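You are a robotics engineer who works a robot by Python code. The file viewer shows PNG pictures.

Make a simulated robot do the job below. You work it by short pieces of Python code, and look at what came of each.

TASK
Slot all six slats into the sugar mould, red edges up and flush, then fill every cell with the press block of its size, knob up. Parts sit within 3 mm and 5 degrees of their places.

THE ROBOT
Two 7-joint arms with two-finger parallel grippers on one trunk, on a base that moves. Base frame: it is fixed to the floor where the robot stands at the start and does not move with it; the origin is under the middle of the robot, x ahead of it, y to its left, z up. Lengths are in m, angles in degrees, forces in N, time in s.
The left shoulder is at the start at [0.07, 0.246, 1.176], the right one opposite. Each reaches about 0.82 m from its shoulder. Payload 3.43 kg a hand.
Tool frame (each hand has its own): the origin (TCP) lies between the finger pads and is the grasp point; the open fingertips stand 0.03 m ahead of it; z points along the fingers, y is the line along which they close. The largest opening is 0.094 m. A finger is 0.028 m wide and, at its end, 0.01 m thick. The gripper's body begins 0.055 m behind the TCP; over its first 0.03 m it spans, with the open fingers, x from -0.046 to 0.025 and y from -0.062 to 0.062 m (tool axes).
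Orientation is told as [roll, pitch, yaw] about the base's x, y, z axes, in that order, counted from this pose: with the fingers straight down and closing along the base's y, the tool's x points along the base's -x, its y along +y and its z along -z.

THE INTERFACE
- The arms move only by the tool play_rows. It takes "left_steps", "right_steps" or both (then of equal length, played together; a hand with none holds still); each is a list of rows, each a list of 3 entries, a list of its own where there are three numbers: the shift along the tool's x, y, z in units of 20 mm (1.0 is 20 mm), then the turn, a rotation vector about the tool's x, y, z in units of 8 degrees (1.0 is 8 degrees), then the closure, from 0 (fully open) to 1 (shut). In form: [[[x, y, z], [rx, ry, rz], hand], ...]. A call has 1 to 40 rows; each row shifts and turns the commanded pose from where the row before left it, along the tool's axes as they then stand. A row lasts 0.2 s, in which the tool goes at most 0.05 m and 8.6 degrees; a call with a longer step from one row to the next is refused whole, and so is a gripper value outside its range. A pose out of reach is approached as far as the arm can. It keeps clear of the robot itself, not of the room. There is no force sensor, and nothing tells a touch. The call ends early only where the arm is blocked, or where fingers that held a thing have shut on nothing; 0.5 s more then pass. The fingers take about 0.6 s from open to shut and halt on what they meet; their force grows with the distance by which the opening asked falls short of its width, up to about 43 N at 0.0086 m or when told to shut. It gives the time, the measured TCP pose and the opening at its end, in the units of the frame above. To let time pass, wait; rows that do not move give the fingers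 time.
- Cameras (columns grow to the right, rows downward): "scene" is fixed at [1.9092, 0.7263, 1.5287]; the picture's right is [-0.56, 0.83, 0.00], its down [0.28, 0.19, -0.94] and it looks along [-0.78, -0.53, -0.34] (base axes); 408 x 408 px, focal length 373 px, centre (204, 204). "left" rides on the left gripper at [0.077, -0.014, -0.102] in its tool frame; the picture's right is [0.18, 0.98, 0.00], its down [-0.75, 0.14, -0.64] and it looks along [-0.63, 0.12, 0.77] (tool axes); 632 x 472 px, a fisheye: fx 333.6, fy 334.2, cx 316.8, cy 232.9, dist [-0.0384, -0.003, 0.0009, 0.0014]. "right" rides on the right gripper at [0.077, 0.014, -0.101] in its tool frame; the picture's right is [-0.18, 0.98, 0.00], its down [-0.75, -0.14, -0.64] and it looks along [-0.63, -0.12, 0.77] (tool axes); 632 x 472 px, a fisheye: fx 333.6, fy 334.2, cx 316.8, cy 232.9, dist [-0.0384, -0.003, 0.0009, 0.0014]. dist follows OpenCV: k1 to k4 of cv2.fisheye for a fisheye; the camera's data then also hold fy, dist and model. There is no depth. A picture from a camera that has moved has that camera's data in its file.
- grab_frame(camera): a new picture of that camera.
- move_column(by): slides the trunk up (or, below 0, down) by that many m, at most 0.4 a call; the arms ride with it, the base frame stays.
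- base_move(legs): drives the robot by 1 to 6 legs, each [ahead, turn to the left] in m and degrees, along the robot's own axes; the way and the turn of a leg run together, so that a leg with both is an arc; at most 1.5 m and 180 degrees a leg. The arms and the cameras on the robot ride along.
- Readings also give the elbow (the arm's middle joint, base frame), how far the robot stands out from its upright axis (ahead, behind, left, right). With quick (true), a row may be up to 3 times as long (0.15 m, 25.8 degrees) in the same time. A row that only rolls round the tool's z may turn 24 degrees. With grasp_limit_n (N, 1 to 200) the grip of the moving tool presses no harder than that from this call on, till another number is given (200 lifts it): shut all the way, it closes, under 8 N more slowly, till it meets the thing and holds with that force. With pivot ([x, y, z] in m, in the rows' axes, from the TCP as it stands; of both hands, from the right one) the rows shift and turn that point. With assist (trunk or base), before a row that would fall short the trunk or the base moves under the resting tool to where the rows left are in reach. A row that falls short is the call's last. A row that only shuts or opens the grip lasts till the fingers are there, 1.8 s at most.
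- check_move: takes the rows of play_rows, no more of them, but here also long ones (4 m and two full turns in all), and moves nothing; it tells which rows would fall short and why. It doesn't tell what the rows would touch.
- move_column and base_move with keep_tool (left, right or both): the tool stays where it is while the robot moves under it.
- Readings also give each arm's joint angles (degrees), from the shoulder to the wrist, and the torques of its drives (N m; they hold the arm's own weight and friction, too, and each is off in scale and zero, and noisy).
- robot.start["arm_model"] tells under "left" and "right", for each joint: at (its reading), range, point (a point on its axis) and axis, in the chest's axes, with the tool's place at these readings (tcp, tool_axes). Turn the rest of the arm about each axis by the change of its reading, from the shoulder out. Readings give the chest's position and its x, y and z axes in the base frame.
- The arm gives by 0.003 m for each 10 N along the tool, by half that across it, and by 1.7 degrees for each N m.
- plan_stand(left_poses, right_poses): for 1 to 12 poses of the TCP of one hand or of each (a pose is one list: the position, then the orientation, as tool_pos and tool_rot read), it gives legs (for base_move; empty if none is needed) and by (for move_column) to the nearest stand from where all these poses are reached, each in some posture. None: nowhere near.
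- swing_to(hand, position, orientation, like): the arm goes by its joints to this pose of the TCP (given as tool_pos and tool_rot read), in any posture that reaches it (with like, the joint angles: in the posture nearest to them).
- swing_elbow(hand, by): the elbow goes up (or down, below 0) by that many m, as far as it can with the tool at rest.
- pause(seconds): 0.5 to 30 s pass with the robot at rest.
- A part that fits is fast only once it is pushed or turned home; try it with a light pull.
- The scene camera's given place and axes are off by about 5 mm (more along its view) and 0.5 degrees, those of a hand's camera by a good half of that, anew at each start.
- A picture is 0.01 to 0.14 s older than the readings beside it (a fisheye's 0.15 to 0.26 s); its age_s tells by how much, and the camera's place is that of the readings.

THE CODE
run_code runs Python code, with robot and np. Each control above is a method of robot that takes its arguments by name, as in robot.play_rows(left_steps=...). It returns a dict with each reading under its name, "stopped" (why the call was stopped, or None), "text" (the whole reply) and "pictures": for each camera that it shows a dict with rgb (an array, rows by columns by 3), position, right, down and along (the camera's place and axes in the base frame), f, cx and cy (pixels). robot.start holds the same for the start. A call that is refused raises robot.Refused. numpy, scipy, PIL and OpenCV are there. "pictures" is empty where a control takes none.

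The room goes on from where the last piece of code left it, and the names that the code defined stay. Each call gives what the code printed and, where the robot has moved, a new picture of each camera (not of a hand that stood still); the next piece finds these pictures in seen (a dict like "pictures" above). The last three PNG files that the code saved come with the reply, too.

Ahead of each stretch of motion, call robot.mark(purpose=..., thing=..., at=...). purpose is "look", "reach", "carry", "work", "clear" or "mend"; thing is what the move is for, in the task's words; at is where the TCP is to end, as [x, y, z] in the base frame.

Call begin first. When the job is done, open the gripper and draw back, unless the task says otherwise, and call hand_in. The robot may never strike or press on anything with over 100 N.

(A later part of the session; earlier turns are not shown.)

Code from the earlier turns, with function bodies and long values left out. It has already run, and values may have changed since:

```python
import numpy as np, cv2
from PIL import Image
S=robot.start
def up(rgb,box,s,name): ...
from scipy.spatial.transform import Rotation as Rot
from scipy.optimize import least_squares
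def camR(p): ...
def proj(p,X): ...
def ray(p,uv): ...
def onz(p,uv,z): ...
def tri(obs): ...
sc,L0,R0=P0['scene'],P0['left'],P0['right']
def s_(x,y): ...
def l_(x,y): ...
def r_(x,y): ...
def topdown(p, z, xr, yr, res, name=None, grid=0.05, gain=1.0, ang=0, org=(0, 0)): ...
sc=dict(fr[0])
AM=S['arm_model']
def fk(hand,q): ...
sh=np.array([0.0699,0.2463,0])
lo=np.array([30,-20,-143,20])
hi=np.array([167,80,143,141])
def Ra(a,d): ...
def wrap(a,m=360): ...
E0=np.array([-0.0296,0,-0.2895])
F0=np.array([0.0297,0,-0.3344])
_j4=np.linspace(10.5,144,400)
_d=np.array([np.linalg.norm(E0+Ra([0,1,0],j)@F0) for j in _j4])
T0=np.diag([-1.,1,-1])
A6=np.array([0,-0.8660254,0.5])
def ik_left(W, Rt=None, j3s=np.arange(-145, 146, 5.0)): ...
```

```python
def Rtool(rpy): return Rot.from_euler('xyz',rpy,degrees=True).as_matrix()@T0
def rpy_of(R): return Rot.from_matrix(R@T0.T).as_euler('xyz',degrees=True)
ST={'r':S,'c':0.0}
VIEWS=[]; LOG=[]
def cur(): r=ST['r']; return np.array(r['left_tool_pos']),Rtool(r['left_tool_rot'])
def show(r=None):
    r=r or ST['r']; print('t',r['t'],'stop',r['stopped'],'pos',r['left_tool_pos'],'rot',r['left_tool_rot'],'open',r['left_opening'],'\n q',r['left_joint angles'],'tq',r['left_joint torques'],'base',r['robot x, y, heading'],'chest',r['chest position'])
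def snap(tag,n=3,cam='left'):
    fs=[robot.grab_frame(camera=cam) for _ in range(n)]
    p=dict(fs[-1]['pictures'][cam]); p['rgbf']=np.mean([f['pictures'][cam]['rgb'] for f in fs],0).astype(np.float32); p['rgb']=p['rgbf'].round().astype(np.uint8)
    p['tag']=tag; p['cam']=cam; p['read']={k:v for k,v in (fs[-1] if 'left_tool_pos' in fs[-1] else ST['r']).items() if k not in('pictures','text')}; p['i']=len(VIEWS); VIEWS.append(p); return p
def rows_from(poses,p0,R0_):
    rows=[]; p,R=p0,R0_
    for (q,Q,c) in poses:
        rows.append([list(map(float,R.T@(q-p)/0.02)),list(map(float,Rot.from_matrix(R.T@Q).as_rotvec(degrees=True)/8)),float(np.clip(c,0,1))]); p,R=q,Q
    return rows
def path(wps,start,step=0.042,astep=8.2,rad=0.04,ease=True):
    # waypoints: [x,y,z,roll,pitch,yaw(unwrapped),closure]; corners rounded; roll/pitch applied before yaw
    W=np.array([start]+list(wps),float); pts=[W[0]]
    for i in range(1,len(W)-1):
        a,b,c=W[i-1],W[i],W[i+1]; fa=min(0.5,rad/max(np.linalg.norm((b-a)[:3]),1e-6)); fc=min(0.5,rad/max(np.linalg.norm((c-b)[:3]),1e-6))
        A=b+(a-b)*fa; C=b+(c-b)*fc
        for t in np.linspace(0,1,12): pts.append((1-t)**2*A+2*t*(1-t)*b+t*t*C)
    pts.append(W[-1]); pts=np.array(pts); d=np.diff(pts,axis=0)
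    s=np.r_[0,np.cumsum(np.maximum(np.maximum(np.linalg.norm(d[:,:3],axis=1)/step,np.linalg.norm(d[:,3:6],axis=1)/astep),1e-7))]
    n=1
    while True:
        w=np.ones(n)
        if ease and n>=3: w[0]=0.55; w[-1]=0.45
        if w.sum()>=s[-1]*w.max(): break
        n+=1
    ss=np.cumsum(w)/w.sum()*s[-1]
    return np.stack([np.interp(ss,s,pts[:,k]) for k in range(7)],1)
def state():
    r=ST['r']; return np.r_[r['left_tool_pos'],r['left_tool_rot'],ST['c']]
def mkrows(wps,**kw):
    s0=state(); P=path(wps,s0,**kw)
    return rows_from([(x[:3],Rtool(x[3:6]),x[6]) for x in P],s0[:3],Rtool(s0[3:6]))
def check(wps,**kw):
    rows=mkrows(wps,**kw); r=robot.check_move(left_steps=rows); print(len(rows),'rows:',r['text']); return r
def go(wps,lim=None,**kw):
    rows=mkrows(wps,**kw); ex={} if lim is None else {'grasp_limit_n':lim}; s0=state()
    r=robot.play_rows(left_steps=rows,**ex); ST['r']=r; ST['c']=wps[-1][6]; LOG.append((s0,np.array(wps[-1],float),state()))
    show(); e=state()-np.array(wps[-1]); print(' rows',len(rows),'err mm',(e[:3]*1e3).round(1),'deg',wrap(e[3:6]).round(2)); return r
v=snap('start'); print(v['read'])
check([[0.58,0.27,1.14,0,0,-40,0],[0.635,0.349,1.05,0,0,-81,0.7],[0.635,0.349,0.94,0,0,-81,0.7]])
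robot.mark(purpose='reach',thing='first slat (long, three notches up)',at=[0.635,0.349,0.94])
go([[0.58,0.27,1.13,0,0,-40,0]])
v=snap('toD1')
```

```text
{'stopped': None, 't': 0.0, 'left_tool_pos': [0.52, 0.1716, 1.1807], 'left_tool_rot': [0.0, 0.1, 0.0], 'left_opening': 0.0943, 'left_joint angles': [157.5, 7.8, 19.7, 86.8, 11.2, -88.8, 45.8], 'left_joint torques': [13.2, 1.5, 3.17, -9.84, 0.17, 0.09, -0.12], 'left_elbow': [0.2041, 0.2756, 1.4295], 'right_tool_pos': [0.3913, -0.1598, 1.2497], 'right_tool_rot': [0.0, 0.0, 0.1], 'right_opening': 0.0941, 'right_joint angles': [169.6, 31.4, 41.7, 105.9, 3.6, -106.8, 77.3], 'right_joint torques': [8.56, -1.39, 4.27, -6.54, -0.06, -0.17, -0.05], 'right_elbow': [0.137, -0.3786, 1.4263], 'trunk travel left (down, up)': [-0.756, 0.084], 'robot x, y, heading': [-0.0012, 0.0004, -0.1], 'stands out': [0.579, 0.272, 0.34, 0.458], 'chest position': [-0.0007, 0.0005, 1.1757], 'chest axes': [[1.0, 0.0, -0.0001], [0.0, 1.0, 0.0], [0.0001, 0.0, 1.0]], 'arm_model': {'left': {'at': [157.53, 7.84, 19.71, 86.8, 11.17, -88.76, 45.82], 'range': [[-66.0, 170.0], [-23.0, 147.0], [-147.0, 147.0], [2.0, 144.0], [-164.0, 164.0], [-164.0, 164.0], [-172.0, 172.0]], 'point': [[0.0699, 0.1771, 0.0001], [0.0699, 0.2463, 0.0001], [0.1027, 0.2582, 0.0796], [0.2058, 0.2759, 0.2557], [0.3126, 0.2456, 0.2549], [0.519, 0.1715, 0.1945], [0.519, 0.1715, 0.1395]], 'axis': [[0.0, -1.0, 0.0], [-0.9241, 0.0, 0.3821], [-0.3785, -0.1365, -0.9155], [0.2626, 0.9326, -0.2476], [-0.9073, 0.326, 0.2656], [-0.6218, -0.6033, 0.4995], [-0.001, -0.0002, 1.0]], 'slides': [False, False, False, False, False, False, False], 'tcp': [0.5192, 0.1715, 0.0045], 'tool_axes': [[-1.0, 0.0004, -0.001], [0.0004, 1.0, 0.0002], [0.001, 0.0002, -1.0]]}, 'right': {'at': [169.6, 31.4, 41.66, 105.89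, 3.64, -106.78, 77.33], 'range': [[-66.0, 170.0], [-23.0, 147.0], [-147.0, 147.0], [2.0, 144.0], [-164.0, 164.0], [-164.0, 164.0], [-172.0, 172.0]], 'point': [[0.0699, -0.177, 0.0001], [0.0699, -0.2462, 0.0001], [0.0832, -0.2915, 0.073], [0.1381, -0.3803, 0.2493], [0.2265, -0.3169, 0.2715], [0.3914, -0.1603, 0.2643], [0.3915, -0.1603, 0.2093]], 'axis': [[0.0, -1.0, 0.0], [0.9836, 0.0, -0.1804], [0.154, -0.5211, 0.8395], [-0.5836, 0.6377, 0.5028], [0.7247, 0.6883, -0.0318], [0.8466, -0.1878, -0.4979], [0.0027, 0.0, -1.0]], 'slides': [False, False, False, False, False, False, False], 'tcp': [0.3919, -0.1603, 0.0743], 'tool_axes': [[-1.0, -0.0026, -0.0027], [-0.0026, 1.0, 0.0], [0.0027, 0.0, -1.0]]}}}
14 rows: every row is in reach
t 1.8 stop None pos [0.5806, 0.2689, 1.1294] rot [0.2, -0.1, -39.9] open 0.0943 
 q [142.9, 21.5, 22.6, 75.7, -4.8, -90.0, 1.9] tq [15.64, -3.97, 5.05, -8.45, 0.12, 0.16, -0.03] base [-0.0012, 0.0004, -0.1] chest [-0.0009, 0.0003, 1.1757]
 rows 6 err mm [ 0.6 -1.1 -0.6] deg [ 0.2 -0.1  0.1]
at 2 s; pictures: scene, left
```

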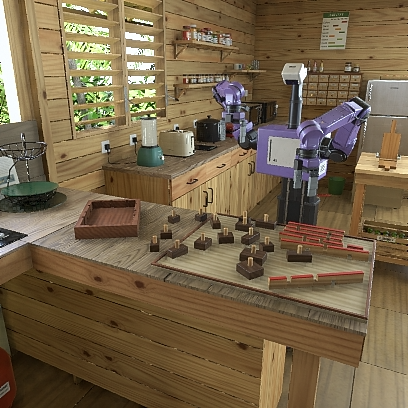

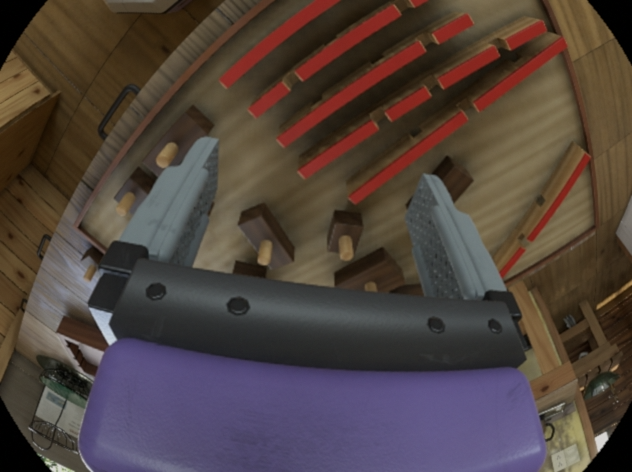

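```python
go([[0.635,0.349,1.06,0,0,-81,0]])
v=snap('toD2')
def fkw(rd):
    p,R,_=fk('left',rd['left_joint angles']); C=np.array(rd['chest axes']).T
    return np.array(rd['chest position'])+C@p, C@R
def cmp(v):
    rd=v['read']; p=np.array(rd['left_tool_pos']); R=Rtool(rd['left_tool_rot']); pf,Rf=fkw(rd)
    print(v['tag'],'cam in tool',(R.T@(v['position']-p)*1e3).round(1),'in fk tool',(Rf.T@(v['position']-pf)*1e3).round(1),'fk-read',((pf-p)*1e3).round(1),Rot.from_matrix(camR(v)@R).as_rotvec(degrees=True).round(2),Rot.from_matrix(camR(v)@Rf).as_rotvec(degrees=True).round(2))
for v in VIEWS: cmp(v)
up(v['rgb'],(0,0,632,330),2.5,'a.png')
```

```text
t 3.7 stop None pos [0.6351, 0.3497, 1.0588] rot [-0.5, 0.0, -81.2] open 0.0943 
 q [122.6, 28.9, 33.2, 55.8, -15.5, -94.3, -45.6] tq [17.57, -4.05, 6.43, -8.07, 0.08, 0.11, -0.14] base [-0.0012, 0.0004, -0.1] chest [-0.0006, 0.0005, 1.1757]
 rows 7 err mm [ 0.1  0.7 -1.2] deg [-0.5  0.  -0.2]
start cam in tool [  78.5  -14.6 -101.8] in fk tool [  76.7  -14.9 -102.7] fk-read [-1.6  0.3 -0.9] [ 33.32  27.71 -76.03] [ 33.23  27.65 -75.97]
toD1 cam in tool [  78.5  -14.6 -102.1] in fk tool [  76.7  -14.7 -102.1] fk-read [-1.5  1.2  0. ] [ 33.13  27.6  -76.06] [ 33.13  27.61 -75.91]
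toD2 cam in tool [  76.3  -16.6 -101.7] in fk tool [  75.3  -14.8 -100.8] fk-read [-1.7  0.8  0.9] [ 33.25  27.53 -76.1 ] [ 33.17  27.66 -76.01]
at 4 s; pictures: scene, left, a.png
```

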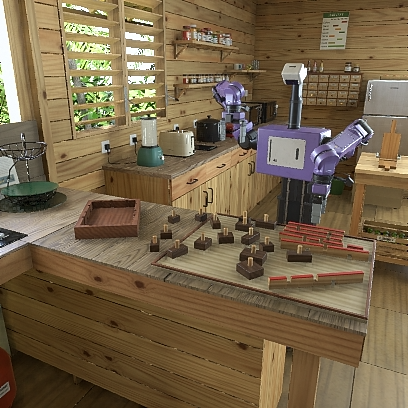

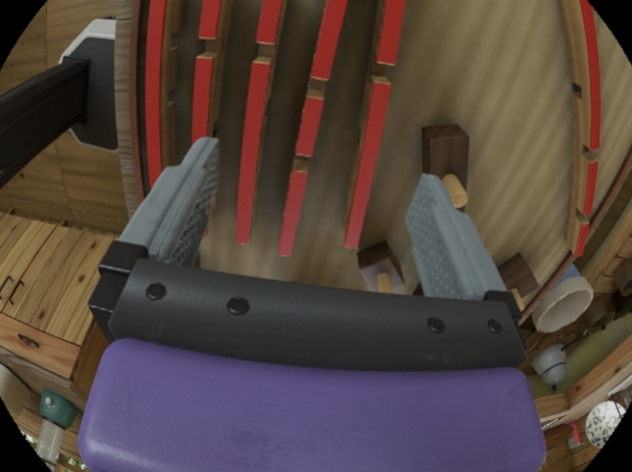

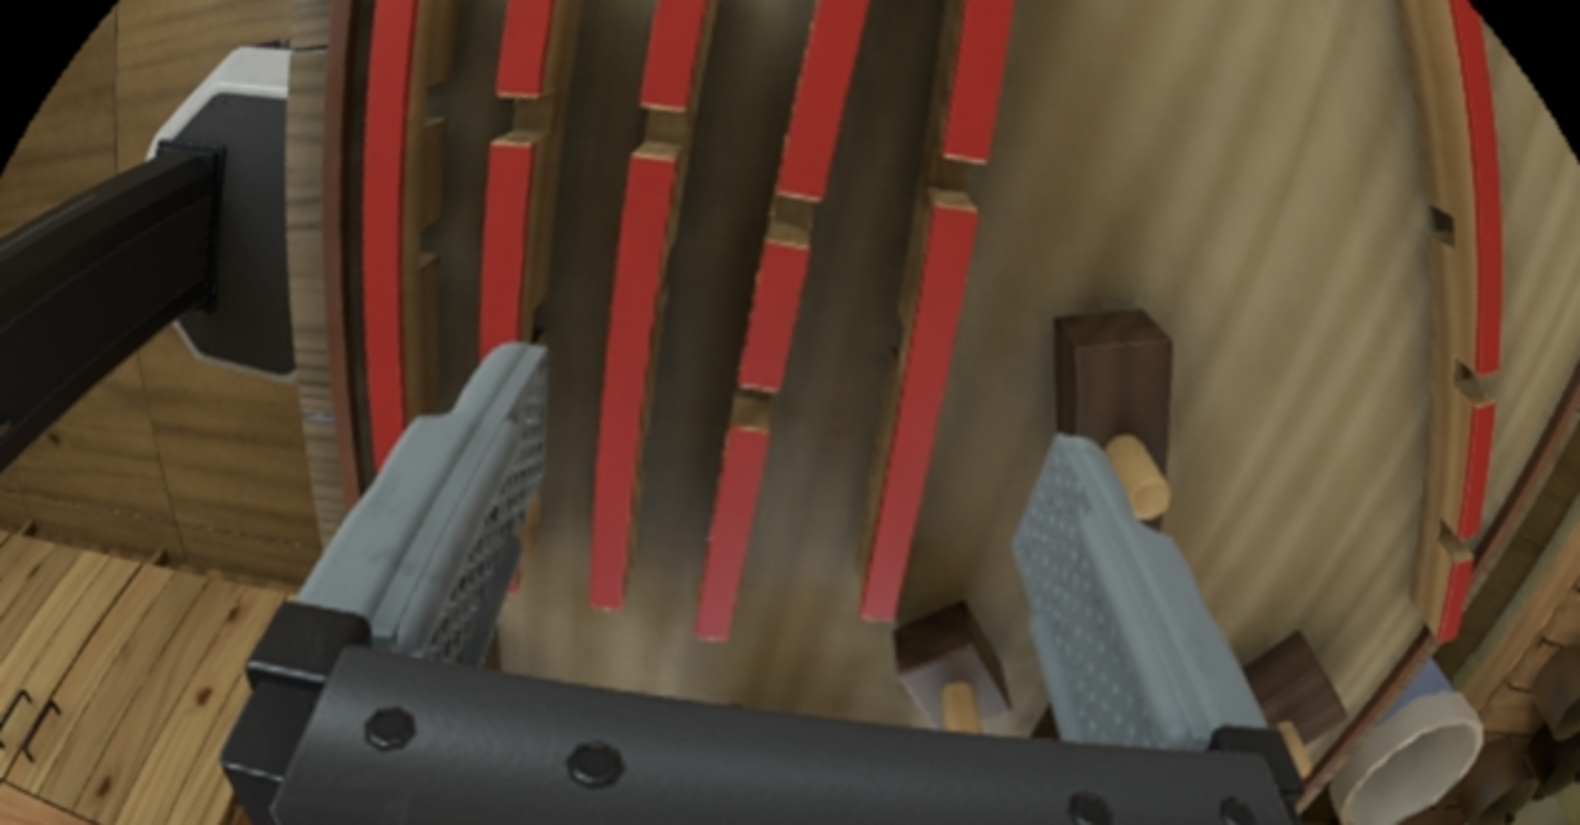

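```python
from scipy.ndimage import map_coordinates, gaussian_filter1d
CAL=np.zeros(6) # rotvec (deg) in camera axes, shift (mm) in camera axes
def cv_(v,cal=None,dv=None):
    cal=CAL if cal is None else cal
    if v.get('cam')!='left': cal=np.zeros(6)
    if '_R' not in v: v['_R']=camR(v)
    R=v['_R']; R2=cv2.Rodrigues(np.radians(np.array(cal[:3],float)))[0]@R; pos=v['position']+R.T@np.array(cal[3:])*1e-3
    if dv is not None:
        R2=R2@cv2.Rodrigues(np.radians(np.array(dv[:3],float)))[0].T; pos=pos+np.array(dv[3:])*1e-3
    o=dict(v); o['position']=pos; o['right'],o['down'],o['along']=R2; return o
def gmask(v):
    # True where the gripper hides the view
    if '_m' in v: return v['_m']
    m=np.zeros((472,632),np.uint8)
    cv2.fillPoly(m,[np.array([(85,310),(108,238),(150,244),(152,257),(300,277),(480,295),(515,288),(530,360),(552,472),(75,472),(80,400),(100,345)])],1)
    im=cv2.GaussianBlur(v['rgbf'],(0,0),1); r,g,b=im[...,0],im[...,1],im[...,2]
    f=((g>r*1.02)&(b>r*0.98)&(g>b*0.88)).astype(np.uint8); f[:130]=0; f[:,:100]=0; f[:,520:]=0
    f=cv2.morphologyEx(f,cv2.MORPH_OPEN,np.ones((3,3))); f=cv2.morphologyEx(f,cv2.MORPH_CLOSE,np.ones((7,7)))
    m=cv2.dilate(m|f,np.ones((7,7)))
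    yy,xx=np.mgrid[:472,:632]; m[np.hypot(xx-316.8,yy-232.9)>348]=1
    v['_m']=m>0; return v['_m']
def measure(v,vc,segs,chan,rng=4,spacing=3,sign=None,thr=3,vis=None,margin=2.5):
    # returns seg index, t, measured uv, normal, strength.  sign[i]: 3D direction toward which the channel rises
    out=[]; m=gmask(v) if v.get('cam')=='left' else np.zeros(chan.shape[:2],bool); offs=np.arange(-rng-1.5,rng+1.51,0.25)
    H,W=chan.shape[:2]
    for i,(a,b) in enumerate(segs):
        tt=np.linspace(0,1,21); uv=proj(vc,a+tt[:,None]*(b-a)); s=np.r_[0,np.cumsum(np.linalg.norm(np.diff(uv,axis=0),axis=1))]
        if s[-1]<2*margin+1: continue
        t=np.interp(np.linspace(margin,s[-1]-margin,max(2,int((s[-1]-2*margin)/spacing)+1)),s,tt)
        X=a+t[:,None]*(b-a); uv=proj(vc,X); d=proj(vc,X+(b-a)*1e-3)-uv; d/=np.linalg.norm(d,axis=1,keepdims=True); n=np.c_[-d[:,1],d[:,0]]
        sg=None if sign is None else sign[i]
        if sg is not None: n*=np.sign(((proj(vc,X+sg*1e-4)-uv)*n).sum(1))[:,None]
        ok=(uv[:,0]>3)&(uv[:,0]<W-3)&(uv[:,1]>3)&(uv[:,1]<H-3)
        if vis is not None: ok&=vis(vc,X,i)
        if not ok.any(): continue
        t,uv,n,d=t[ok],uv[ok],n[ok],d[ok]
        pr=0
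        for k in (-1,0,1):
            q=uv[:,None]+offs[None,:,None]*n[:,None]+k*d[:,None]
            ch=chan if chan.ndim==3 else chan[...,None]
            pr=pr+np.stack([map_coordinates(ch[...,c],[q[...,1]-.5,q[...,0]-.5],order=1,mode='nearest') for c in range(ch.shape[2])],-1)/3
        g=gaussian_filter1d(pr,2.5,axis=1,order=1,mode='nearest')*4
        g=g.mean(-1) if sg is not None else np.sqrt((g**2).mean(-1))
        gi=g[:,6:-6]; j=gi.argmax(1)+6; ar=np.arange(len(j)); y0,y1,y2=g[ar,j-1],g[ar,j],g[ar,j+1]
        good=(y1>thr)&(y1>=y0)&(y1>=y2); o=offs[j]+0.25*0.5*(y0-y2)/np.minimum(y0-2*y1+y2,-1e-9)
        o=np.where(good,o,0); um=uv+o[:,None]*n
        for pp in (uv,um): good&=~m[np.clip(pp[:,1].astype(int),0,H-1),np.clip(pp[:,0].astype(int),0,W-1)]
        if good.any(): out.append(np.c_[np.full(good.sum(),i),t[good],um[good],n[good],y1[good]])
    return np.concatenate(out) if out else np.zeros((0,7))
def resid(vc,segs,M):
    if len(M)==0: return np.zeros(0)
    s=segs[M[:,0].astype(int)]; X=s[:,0]+M[:,1:2]*(s[:,1]-s[:,0]); return ((proj(vc,X)-M[:,2:4])*M[:,4:6]).sum(1)
def overlay(vc,segs,name,box=(0,0,632,330),s=2.5,M=None,gain=1.0):
    rgb=np.clip(255*(vc['rgb']/255.)**(1/gain),0,255).astype(np.uint8)
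    im=np.array(Image.fromarray(rgb).crop(box).resize((int((box[2]-box[0])*s),int((box[3]-box[1])*s)),Image.BICUBIC))
    for a,b in segs:
        uv=(proj(vc,a+np.linspace(0,1,20)[:,None]*(b-a))-box[:2])*s-.5
        cv2.polylines(im,[np.int32(uv*16)],False,(0,255,255),1,cv2.LINE_AA,4)
    if M is not None:
        for q in M: cv2.circle(im,tuple(np.int32(((q[2:4]-box[:2])*s-.5)*16)),20,(255,255,0),-1,cv2.LINE_AA,4)
    if name: Image.fromarray(im).save(name)
    return im
def e2(a): a=np.radians(a); return np.array([np.cos(a),np.sin(a),0]),np.array([-np.sin(a),np.cos(a),0])
def slat_segs(c,yaw,z,L,notches,w,nw):
    # mm; notch positions from the centre along yaw
    ex,ey=e2(yaw); C=np.array([c[0],c[1],z]); b=[-L/2]+[x for n in sorted(notches) for x in (n-nw/2,n+nw/2)]+[L/2]; sg=[];sn=[]
    for a0,a1 in zip(b[::2],b[1::2]):
        P=lambda a,s:(C+a*ex+s*w/2*ey)*1e-3
        sg+=[(P(a0,1),P(a1,1)),(P(a0,-1),P(a1,-1)),(P(a0,-1),P(a0,1)),(P(a1,-1),P(a1,1))]; sn+=[-ey,ey,ex,-ex]
    return sg,sn
# mould axes: X along long slats toward the big end; Y toward the near side (F)
G=dict(LL=313,LS=223,XB=56,XA=-4,XC=-93,YF=62,YD=-10,YE=-61,w=12.5,nw=16,z=930.)
SL=dict(A=[517,313,-81],B=[555,320,99],C=[597,326,-81],D=[632,368,-81],E=[671,396,-74.5],F=[883,444,132])
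TOPN=dict(A=[],B=['YF','YE'],C=['YE'],D=['XA','XB','XC'],E=['XA'],F=['XA','XC'])
def slat_model(G,SL,zs=None):
    sg=[];sn=[]
    for k,p in SL.items():
        a,b=slat_segs(p[:2],p[2],G['z'] if zs is None else zs,G['LS'] if k in 'ABC' else G['LL'],[G[n] for n in TOPN[k]],G['w'],G['nw']); sg+=a; sn+=b
    return np.array(sg),sn
def red(v): return v['rgbf'][...,0]-1.15*v['rgbf'][...,1]
gk=list(G); sk=list(SL)
def unpack(x): return dict(zip(gk,x[:11])),{k:x[11+3*i:14+3*i] for i,k in enumerate(sk)},x[29:35]
x=np.r_[[G[k] for k in gk],np.concatenate([SL[k] for k in sk]),CAL].astype(float); x0=x.copy()
vs=VIEWS[:3]
for rng in (9,6,3,2):
    g,sl,cal=unpack(x); sg,sn=slat_model(g,sl); Ms=[measure(v,cv_(v,cal),sg,red(v),rng,sign=sn,thr=8) for v in vs]
    def f(x):
        g,sl,cal=unpack(x); sg,_=slat_model(g,sl)
        return np.concatenate([resid(cv_(v,cal),sg,M) for v,M in zip(vs,Ms)]+[cal[:3]/0.3*0.3,cal[3:]/3*0.3,(x[:29]-x0[:29])*0.003])
    res=least_squares(f,x,loss='soft_l1',f_scale=0.4); x=res.x; print(rng,[len(M) for M in Ms],np.sqrt(np.mean(res.fun**2)),np.median(abs(res.fun)))
g,sl,cal=unpack(x); print({k:round(a,2) for k,a in g.items()},{k:a.round(2) for k,a in sl.items()},cal.round(2))
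for v,M,n in zip(vs,Ms,'ab'): overlay(cv_(v,cal),slat_model(g,sl)[0],n+'.png')
topdown(VIEWS[2],0.25,(-0.45,0.45),(-0.45,0.45),0.001,'c.png',grid=0.1)
```

```text
9 [513, 770, 640] 0.6698560560365667 0.29951620662132666
6 [511, 793, 830] 0.6396895122742858 0.27289421197046826
3 [509, 790, 836] 0.6363050900815759 0.27285568029700985
2 [509, 790, 835] 0.6309089394333955 0.27272166937478
{'LL': np.float64(317.48), 'LS': np.float64(226.65), 'XB': np.float64(58.81), 'XA': np.float64(-3.71), 'XC': np.float64(-93.54), 'YF': np.float64(63.51), 'YD': np.float64(-10.0), 'YE': np.float64(-62.4), 'w': np.float64(13.43), 'nw': np.float64(15.96), 'z': np.float64(723.59)} {'A': array([499.91, 309.15, -79.81]), 'B': array([540.49, 316.13, 100.25]), 'C': array([581.04, 324.55, -79.81]), 'D': array([615.28, 369.87, -80.05]), 'E': array([654.67, 398.9 , -74.33]), 'F': array([890.55, 449.52, 133.53])} [  -0.51   -2.01    0.7   -13.74 -138.88  150.2 ]
at 4 s; pictures: a.png, b.png, c.png
```

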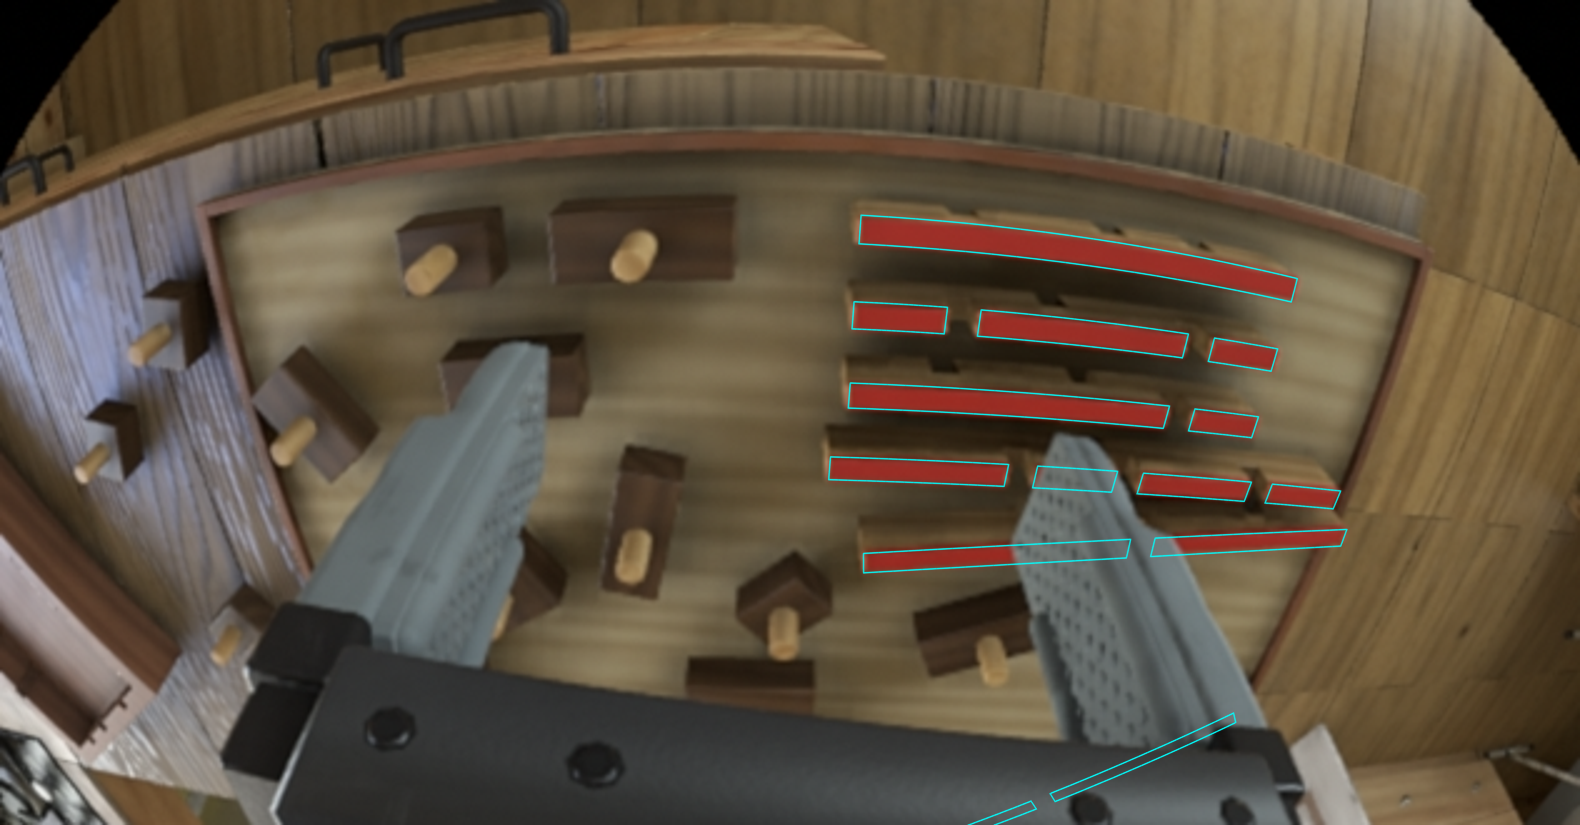

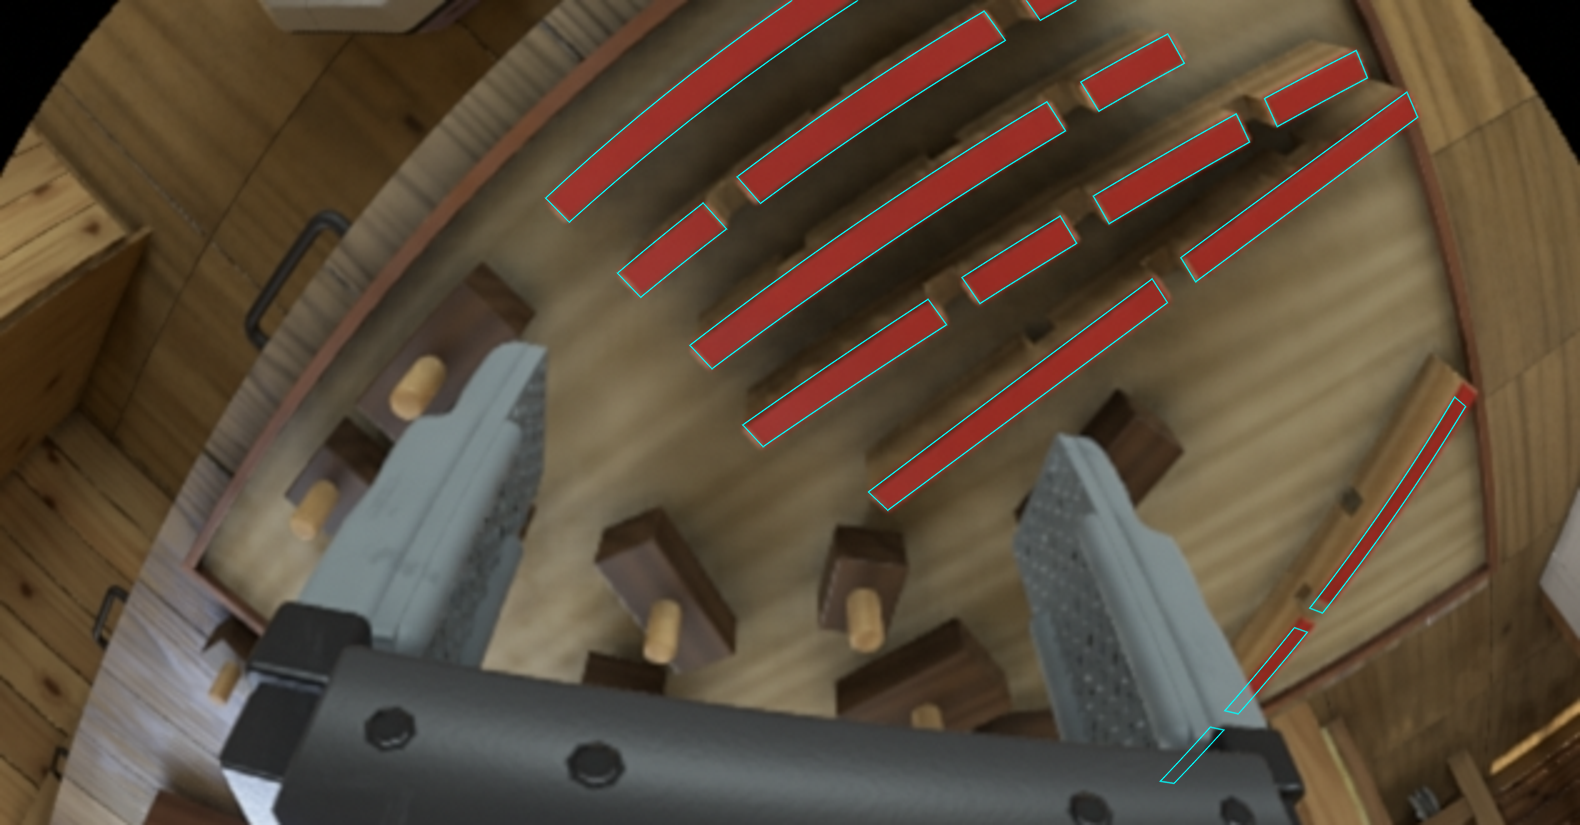

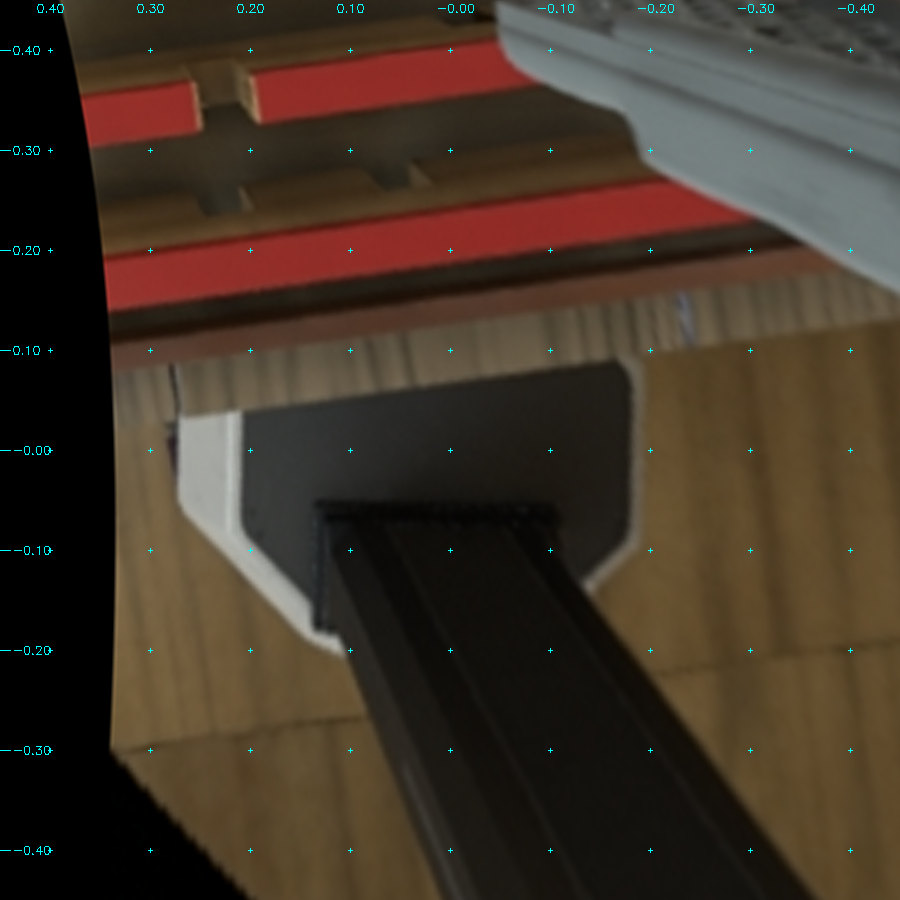

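```python
def gn(f,x,it=6,sc=0.4,h=1e-2):
    # f returns (data residuals in px, prior residuals in sigmas)
    for _ in range(it):
        d,p=f(x); w=1/np.sqrt(1+(d/sc)**2)/0.6
        r=np.r_[d*w,p]; J=np.empty((len(r),len(x)))
        for k in range(len(x)):
            y=x.copy(); y[k]+=h; d2,p2=f(y); J[:,k]=(np.r_[d2*w,p2]-r)/h
        Hm=J.T@J+1e-9*np.eye(len(x)); dx=-np.linalg.solve(Hm,J.T@r); x=x+dx
        if abs(dx).max()<0.01: break
    return x,f(x)[0],np.sqrt(np.diag(np.linalg.inv(Hm)))
x=np.r_[x0,np.zeros(18),0]; x[26:28]+=[-6,6]; xi=x.copy()
sv=np.array([0.15]*3+[0.8]*3)
for rng in (8,5,3,2):
    g,sl,cal=unpack(x); sg,sn=slat_model(g,sl); Ms=[measure(v,cv_(v,cal,x[35+6*i:41+6*i]),sg,red(v),rng,sign=sn,thr=8) for i,v in enumerate(vs)]
    def f(x):
        g,sl,cal=unpack(x); sg,_=slat_model(g,sl)
        return np.concatenate([resid(cv_(v,cal,x[35+6*i:41+6*i]),sg,M)+x[53] for i,(v,M) in enumerate(zip(vs,Ms))]),np.r_[cal[:3]/0.3,cal[3:]/3,(x[:29]-xi[:29])/30,(x[35:53].reshape(-1,6)/sv).ravel(),x[53]]
    x,d,sd=gn(f,x); print(rng,[len(M) for M in Ms],np.sqrt(np.mean(d**2)),np.median(abs(d)))
np.set_printoptions(suppress=True,linewidth=160)
g,sl,cal=unpack(x); print({k:float(round(a,2)) for k,a in g.items()},{k:a.round(2) for k,a in sl.items()},cal.round(2),x[35:53].reshape(-1,6).round(2),x[53],sd.round(2),sep='\n')
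overlay(cv_(vs[2],cal,x[47:53]),slat_model(g,sl)[0],'a.png');
```

```text
8 [513, 768, 394] 0.4215772601561126 0.11286115402737873
5 [501, 765, 780] 0.21874534776628612 0.11483174767182525
3 [503, 769, 786] 0.20185454443660755 0.11182810965260193
2 [503, 764, 765] 0.18777474266078195 0.10833421598118631
{'LL': 300.46, 'LS': 216.12, 'XB': 54.26, 'XA': -5.94, 'XC': -90.57, 'YF': 60.31, 'YD': -10.0, 'YE': -60.15, 'w': 11.53, 'nw': 16.53, 'z': 939.18}
{'A': array([513.45, 309.6 , -81.48]), 'B': array([553.  , 315.57,  98.51]), 'C': array([592.51, 321.79, -81.43]), 'D': array([626.78, 362.6 , -81.49]), 'E': array([665.07, 389.7 , -75.58]), 'F': array([877.4, 444.3, 132. ])}
[ 0.09  0.03 -0.04  0.31 -1.55 -1.07]
[[ 0.12  0.   -0.37 -0.49 -0.42 -0.12]
 [-0.    0.04 -0.23  0.98  0.33 -0.63]
 [-0.06  0.07  0.58 -0.48  0.11  0.74]]
-0.7147735371162489
[ 2.56  1.76  0.59  0.33  0.83  0.56 30.    0.53  0.14  0.21  3.76  1.68  1.64  0.29  1.47  1.57  0.29  1.31  1.55  0.29  1.32  1.84  0.29  1.38  2.01  0.29
  8.68  9.91  0.34  0.12  0.2   0.23  1.43  2.49  2.65  0.11  0.12  0.1   0.74  0.74  0.69  0.1   0.1   0.09  0.57  0.6   0.54  0.11  0.11  0.1   0.73  0.74
  0.67  0.05]
at 4 s; pictures: a.png
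```

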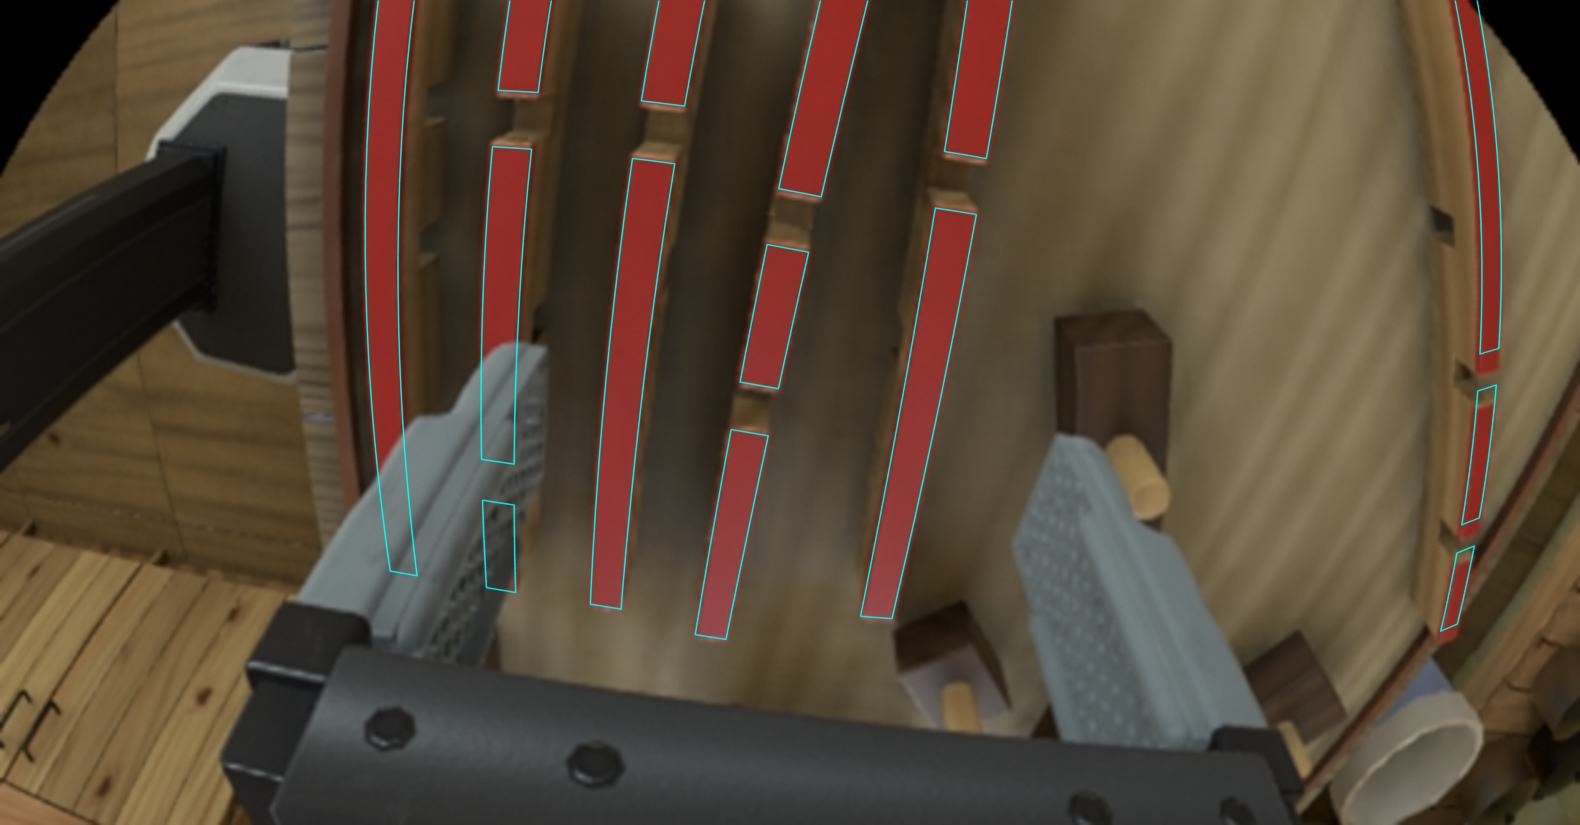

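```python
r=robot.grab_frame(camera='left'); p=r['pictures']['left']; print(r['text'],p['age_s'],p['position'],vs[2]['position'],vs[2]['age_s'])
v3=snap('toD2b')
sg,sn=slat_model(g,sl)
M=measure(v3,cv_(v3,cal,x[47:53]),sg,red(v3),3,sign=sn,thr=8)
y,d,sd=gn(lambda y:(resid(cv_(v3,cal,y),sg,M)+x[53],y/5),x[47:53].copy()); print(y.round(2),d.std())
print(np.abs(v3['rgbf']-vs[2]['rgbf']).mean(),np.abs(p['rgb']-v3['rgbf']).mean())
cmp(v3)
```

```text
taken 0.186 [0.6079 0.4227 1.1606] [0.6079 0.4227 1.1606] 0.186
[ 0.13 -0.02  0.59 -0.88 -0.59  1.11] 0.2360501540781326
2.3155818 1.5050582
toD2b cam in tool [  76.3  -16.6 -101.7] in fk tool [  75.3  -14.8 -100.8] fk-read [-1.7  0.8  0.9] [ 33.25  27.53 -76.1 ] [ 33.17  27.66 -76.01]
at 4 s; pictures: none, as the robot has not moved
```

```python
ST['r']=robot.pause(seconds=0.5); show()
v4=snap('toD2c'); cmp(v4)
M=measure(v4,cv_(v4,cal,x[47:53]),sg,red(v4),3,sign=sn,thr=8)
y,d,sd=gn(lambda y:(resid(cv_(v4,cal,y),sg,M)+x[53],y/5),x[47:53].copy()); print(y.round(2),d.std())
print(np.abs(v3['rgbf']-v4['rgbf']).mean(),v4['position'],v4['right'],v3['right'])
```

```text
t 4.2 stop None pos [0.6353, 0.3497, 1.0587] rot [-0.3, 0.1, -81.1] open 0.0943 
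 q [122.6, 28.9, 33.1, 55.9, -15.6, -94.1, -45.6] tq [17.82, -4.23, 6.18, -7.05, 0.16, 0.08, -0.04] base [-0.0012, 0.0004, -0.1] chest [-0.0006, 0.0006, 1.1757]
toD2c cam in tool [  77.5  -16.7 -104. ] in fk tool [  76.1  -15.1 -103.8] fk-read [-1.9  1.1  0.2] [ 33.14  27.61 -76.05] [ 33.17  27.58 -75.98]
[ 0.23 -0.02 -0.42  1.92 -1.15 -1.38] 0.43379100337385135
4.6574364 [0.6074 0.4236 1.1629] [ 0.9433  0.3321 -0.0054] [ 0.9439  0.3302 -0.0069]
at 4 s; pictures: scene
```

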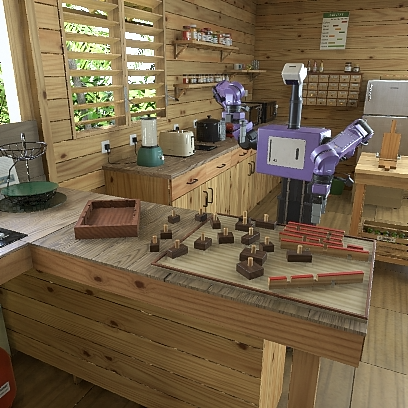

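```python
RC=Rot.from_rotvec([33.19,27.61,-76.02],degrees=True).as_matrix(); TC=np.array([0.0772,-0.0144,-0.1018])
def fuse(v):
    rd=v['read']; p=np.array(rd['left_tool_pos']); R=Rtool(rd['left_tool_rot']); pf,Rf=fkw(rd)
    if 'raw' not in v: v['raw']=(v['position'].copy(),camR(v))
    pc,Rc=v['raw']; Rm=Rot.from_matrix([R,Rf,Rc.T@RC]).mean().as_matrix()
    pm=0.7*p+0.3*(pc-Rm@TC); v['tp'],v['tR']=pm,Rm
    v['position']=pm+Rm@TC; v['right'],v['down'],v['along']=RC@Rm.T; v.pop('_R',None); return v
def look(tag):
    ST['r']=robot.pause(seconds=0.5); return fuse(snap(tag))
for v in VIEWS: fuse(v)
ex,ey=e2(-81.5); gp=np.array([0.628,0.364,0])+0.024*ex
go([[gp[0],gp[1],0.988,0,0,-81.5,0.68]],step=0.03)
v5=look('aboveD'); show(); cmp(v5)
def fit_slats(vs,loose,G,SL,cal,rngs=(8,5,3,2)):
    n=len(vs); x=np.r_[[G[k] for k in gk],np.concatenate([SL[k] for k in sk]),cal,-0.7,np.zeros(6*n)]; xi=x.copy()
    sv=np.array([[0.1*l]*3+[0.6*l]*3 for l in loose])
    for rng in rngs:
        g,sl,cal=unpack(x); sg,sn=slat_model(g,sl); Ms=[measure(v,cv_(v,cal,x[36+6*i:42+6*i]),sg,red(v),rng,sign=sn,thr=8,margin=1.5) for i,v in enumerate(vs)]
        def f(x):
            g,sl,cal=unpack(x); sg,_=slat_model(g,sl)
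            return np.concatenate([resid(cv_(v,cal,x[36+6*i:42+6*i]),sg,M)+x[35] for i,(v,M) in enumerate(zip(vs,Ms))]),np.r_[cal[:3]/0.3,cal[3:]/2.5,(x[:29]-xi[:29])/30,(x[36:].reshape(-1,6)/sv).ravel(),x[35]]
        x,d,sd=gn(f,x)
    print([len(M) for M in Ms],np.sqrt(np.mean(d**2)),np.median(abs(d)))
    g,sl,cal=unpack(x); print({k:float(round(a,2)) for k,a in g.items()},{k:a.round(2) for k,a in sl.items()},cal.round(2),x[35],x[36:].reshape(-1,6).round(2),sd[:36].round(2),sep='\n')
    return g,sl,cal,x[36:].reshape(-1,6)
sl['F']=sl['F']-8*np.r_[e2(132)[0][:2],0]
vs=[VIEWS[0],VIEWS[1],v4,v5]
g,sl,cal,dv=fit_slats(vs,[1,10,1,1],g,sl,cal,rngs=(10,8,5,3,2))
overlay(cv_(v5,cal,dv[3]),slat_model(g,sl)[0],'a.png');
```

```text
t 5.4 stop None pos [0.6298, 0.3412, 0.9884] rot [0.3, 0.0, -81.7] open 0.0299 
 q [118.5, 29.5, 31.3, 61.4, -21.3, -81.8, -48.3] tq [17.28, -2.97, 6.1, -7.19, 0.08, 0.12, -0.13] base [-0.0012, 0.0004, -0.1] chest [-0.0006, 0.0007, 1.1757]
 rows 4 err mm [-1.7  0.9  0.4] deg [ 0.3  0.  -0.2]
t 5.9 stop None pos [0.6298, 0.3411, 0.9886] rot [0.4, 0.0, -81.7] open 0.0299 
 q [118.5, 29.6, 31.3, 61.4, -21.4, -81.8, -48.3] tq [17.75, -3.17, 6.16, -7.26, 0.16, 0.08, -0.08] base [-0.0012, 0.0004, -0.1] chest [-0.0006, 0.0006, 1.1757]
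aboveD cam in tool [  76.9  -14.6 -102. ] in fk tool [  75.6  -14.4 -101.7] fk-read [-0.5  1.3  0.2] [ 33.14  27.64 -75.91] [ 33.26  27.62 -76.02]
[523, 821, 847, 740] 0.28419827107206896 0.14318556373372765
{'LL': 298.98, 'LS': 215.43, 'XB': 53.64, 'XA': -6.24, 'XC': -90.09, 'YF': 60.0, 'YD': -10.0, 'YE': -59.88, 'w': 11.88, 'nw': 15.8, 'z': 940.99}
{'A': array([514.  , 308.6 , -81.01]), 'B': array([553.39, 314.81,  98.98]), 'C': array([592.61, 321.29, -80.96]), 'D': array([626.41, 361.94, -80.99]), 'E': array([664.24, 389.2 , -75.04]), 'F': array([879.75, 438.45, 132.86])}
[ 0.23  0.05  0.02 -0.01 -1.31 -1.05]
-0.5431593685222285
[[ 0.01  0.   -0.01 -0.04 -0.08 -0.02]
 [-0.2   0.25  0.15  1.02  1.96  0.02]
 [-0.03  0.03 -0.01 -0.1  -0.08 -0.25]
 [-0.   -0.03  0.02  0.13  0.14  0.26]]
[ 1.55  1.07  0.39  0.25  0.56  0.35 30.    0.33  0.08  0.11  2.74  1.15  1.2   0.28  1.05  1.1   0.28  0.98  1.04  0.28  1.05  1.18  0.28  1.13  1.27  0.28
  1.89  1.76  0.29  0.08  0.18  0.21  1.26  1.92  2.11  0.04]
at 6 s; pictures: scene, left, a.png
```

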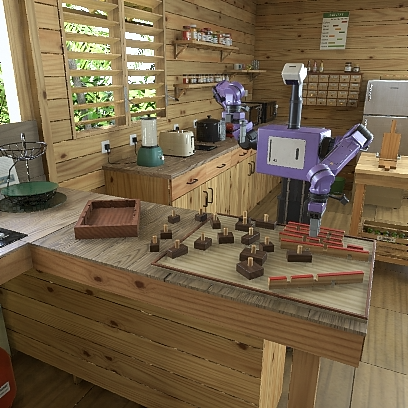

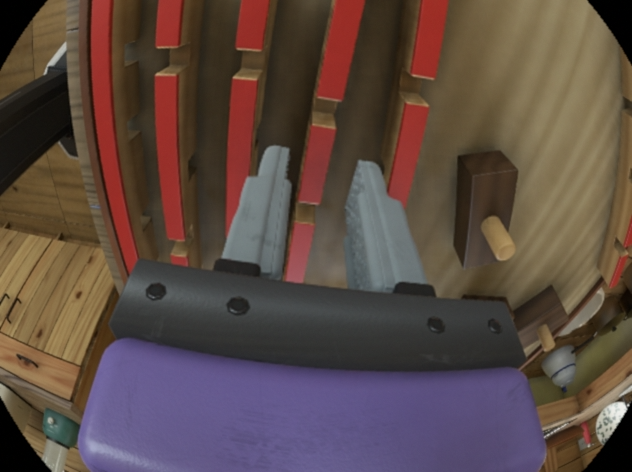

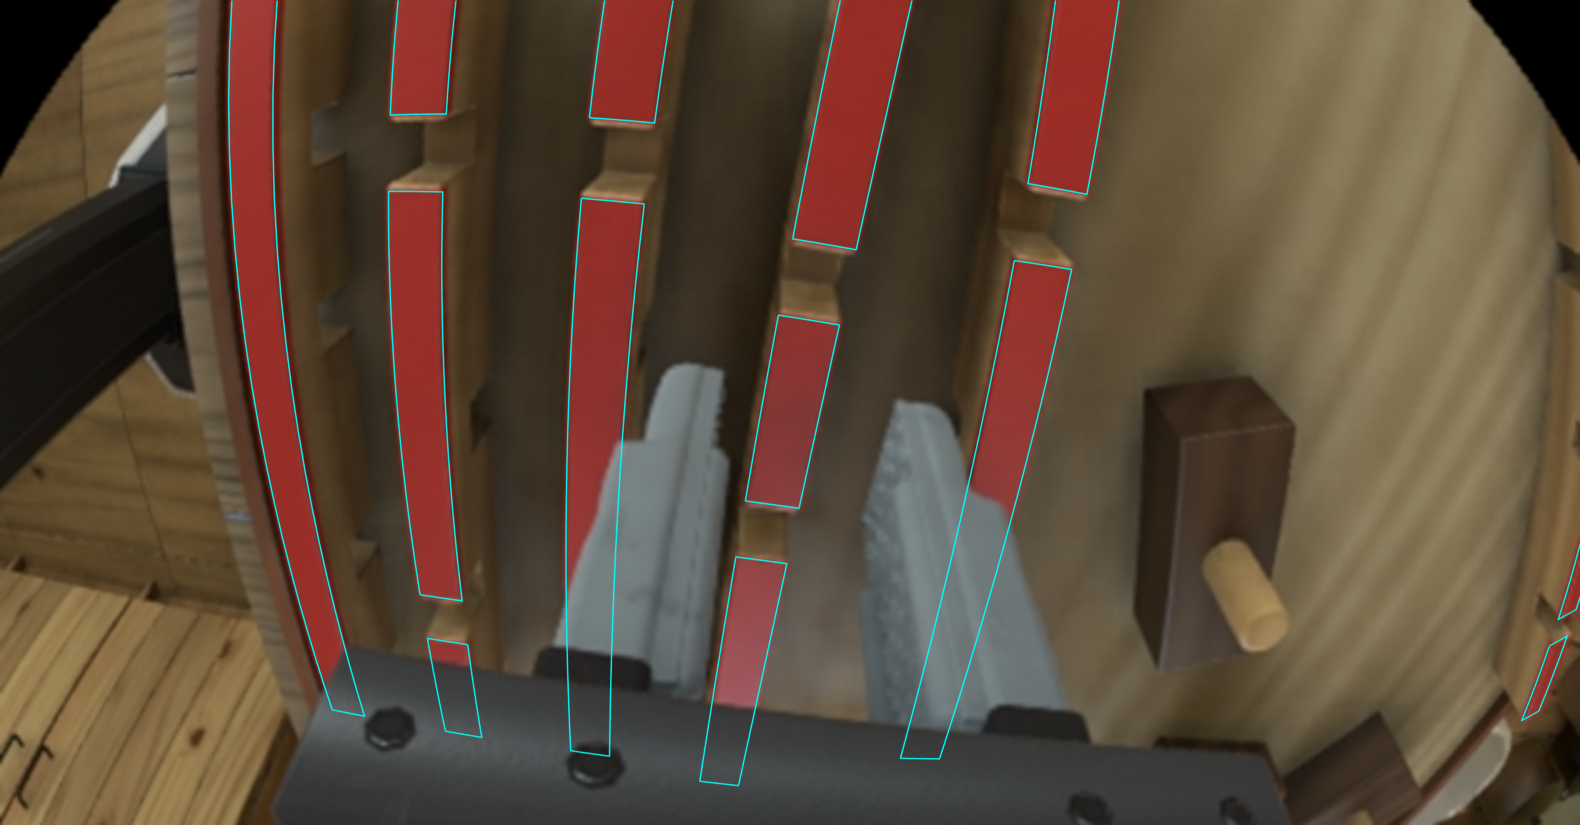

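```python
CAL=cal.copy(); G=g; SL=sl
def planeview(vc,O,ax,ay,xr,yr,res,gain=1.5,tick=10):
    xs=np.arange(xr[0],xr[1],res); ys=np.arange(yr[1],yr[0],-res); X,Y=np.meshgrid(xs,ys)
    uv=proj(vc,(np.array(O)+X[...,None]*ax+Y[...,None]*ay)*1e-3).astype(np.float32)
    im=cv2.remap(vc['rgb'],uv[...,0]-.5,uv[...,1]-.5,cv2.INTER_CUBIC); im=np.clip(255*(im/255.)**(1/gain),0,255).astype(np.uint8)
    for a in np.arange(np.ceil(xr[0]/tick)*tick,xr[1],tick):
        c=int(round((a-xr[0])/res)); cv2.line(im,(c,0),(c,6),(0,255,255)); cv2.putText(im,'%d'%a,(c-10,18),0,.35,(0,255,255))
    for a in np.arange(np.ceil(yr[0]/tick)*tick,yr[1],tick):
        c=int(round((yr[1]-a)/res)); cv2.line(im,(0,c),(6,c),(0,255,255)); cv2.putText(im,'%d'%a,(8,c+4),0,.35,(0,255,255))
    return im
Z=np.array([0,0,1.])
def side(v,k,s,xr=(-160,160)):
    ex,ey=e2(SL[k][2]); return planeview(cv_(v),np.r_[SL[k][:2],G['z']]+s*6*ey,ex,Z,xr,(-45,8),0.2)
Image.fromarray(np.vstack([side(v5,'A',1),side(VIEWS[0],'C',-1),side(VIEWS[0],'E',-1),side(v4,'F',1)])).save('a.png')
```

```text
at 6 s; pictures: a.png
```

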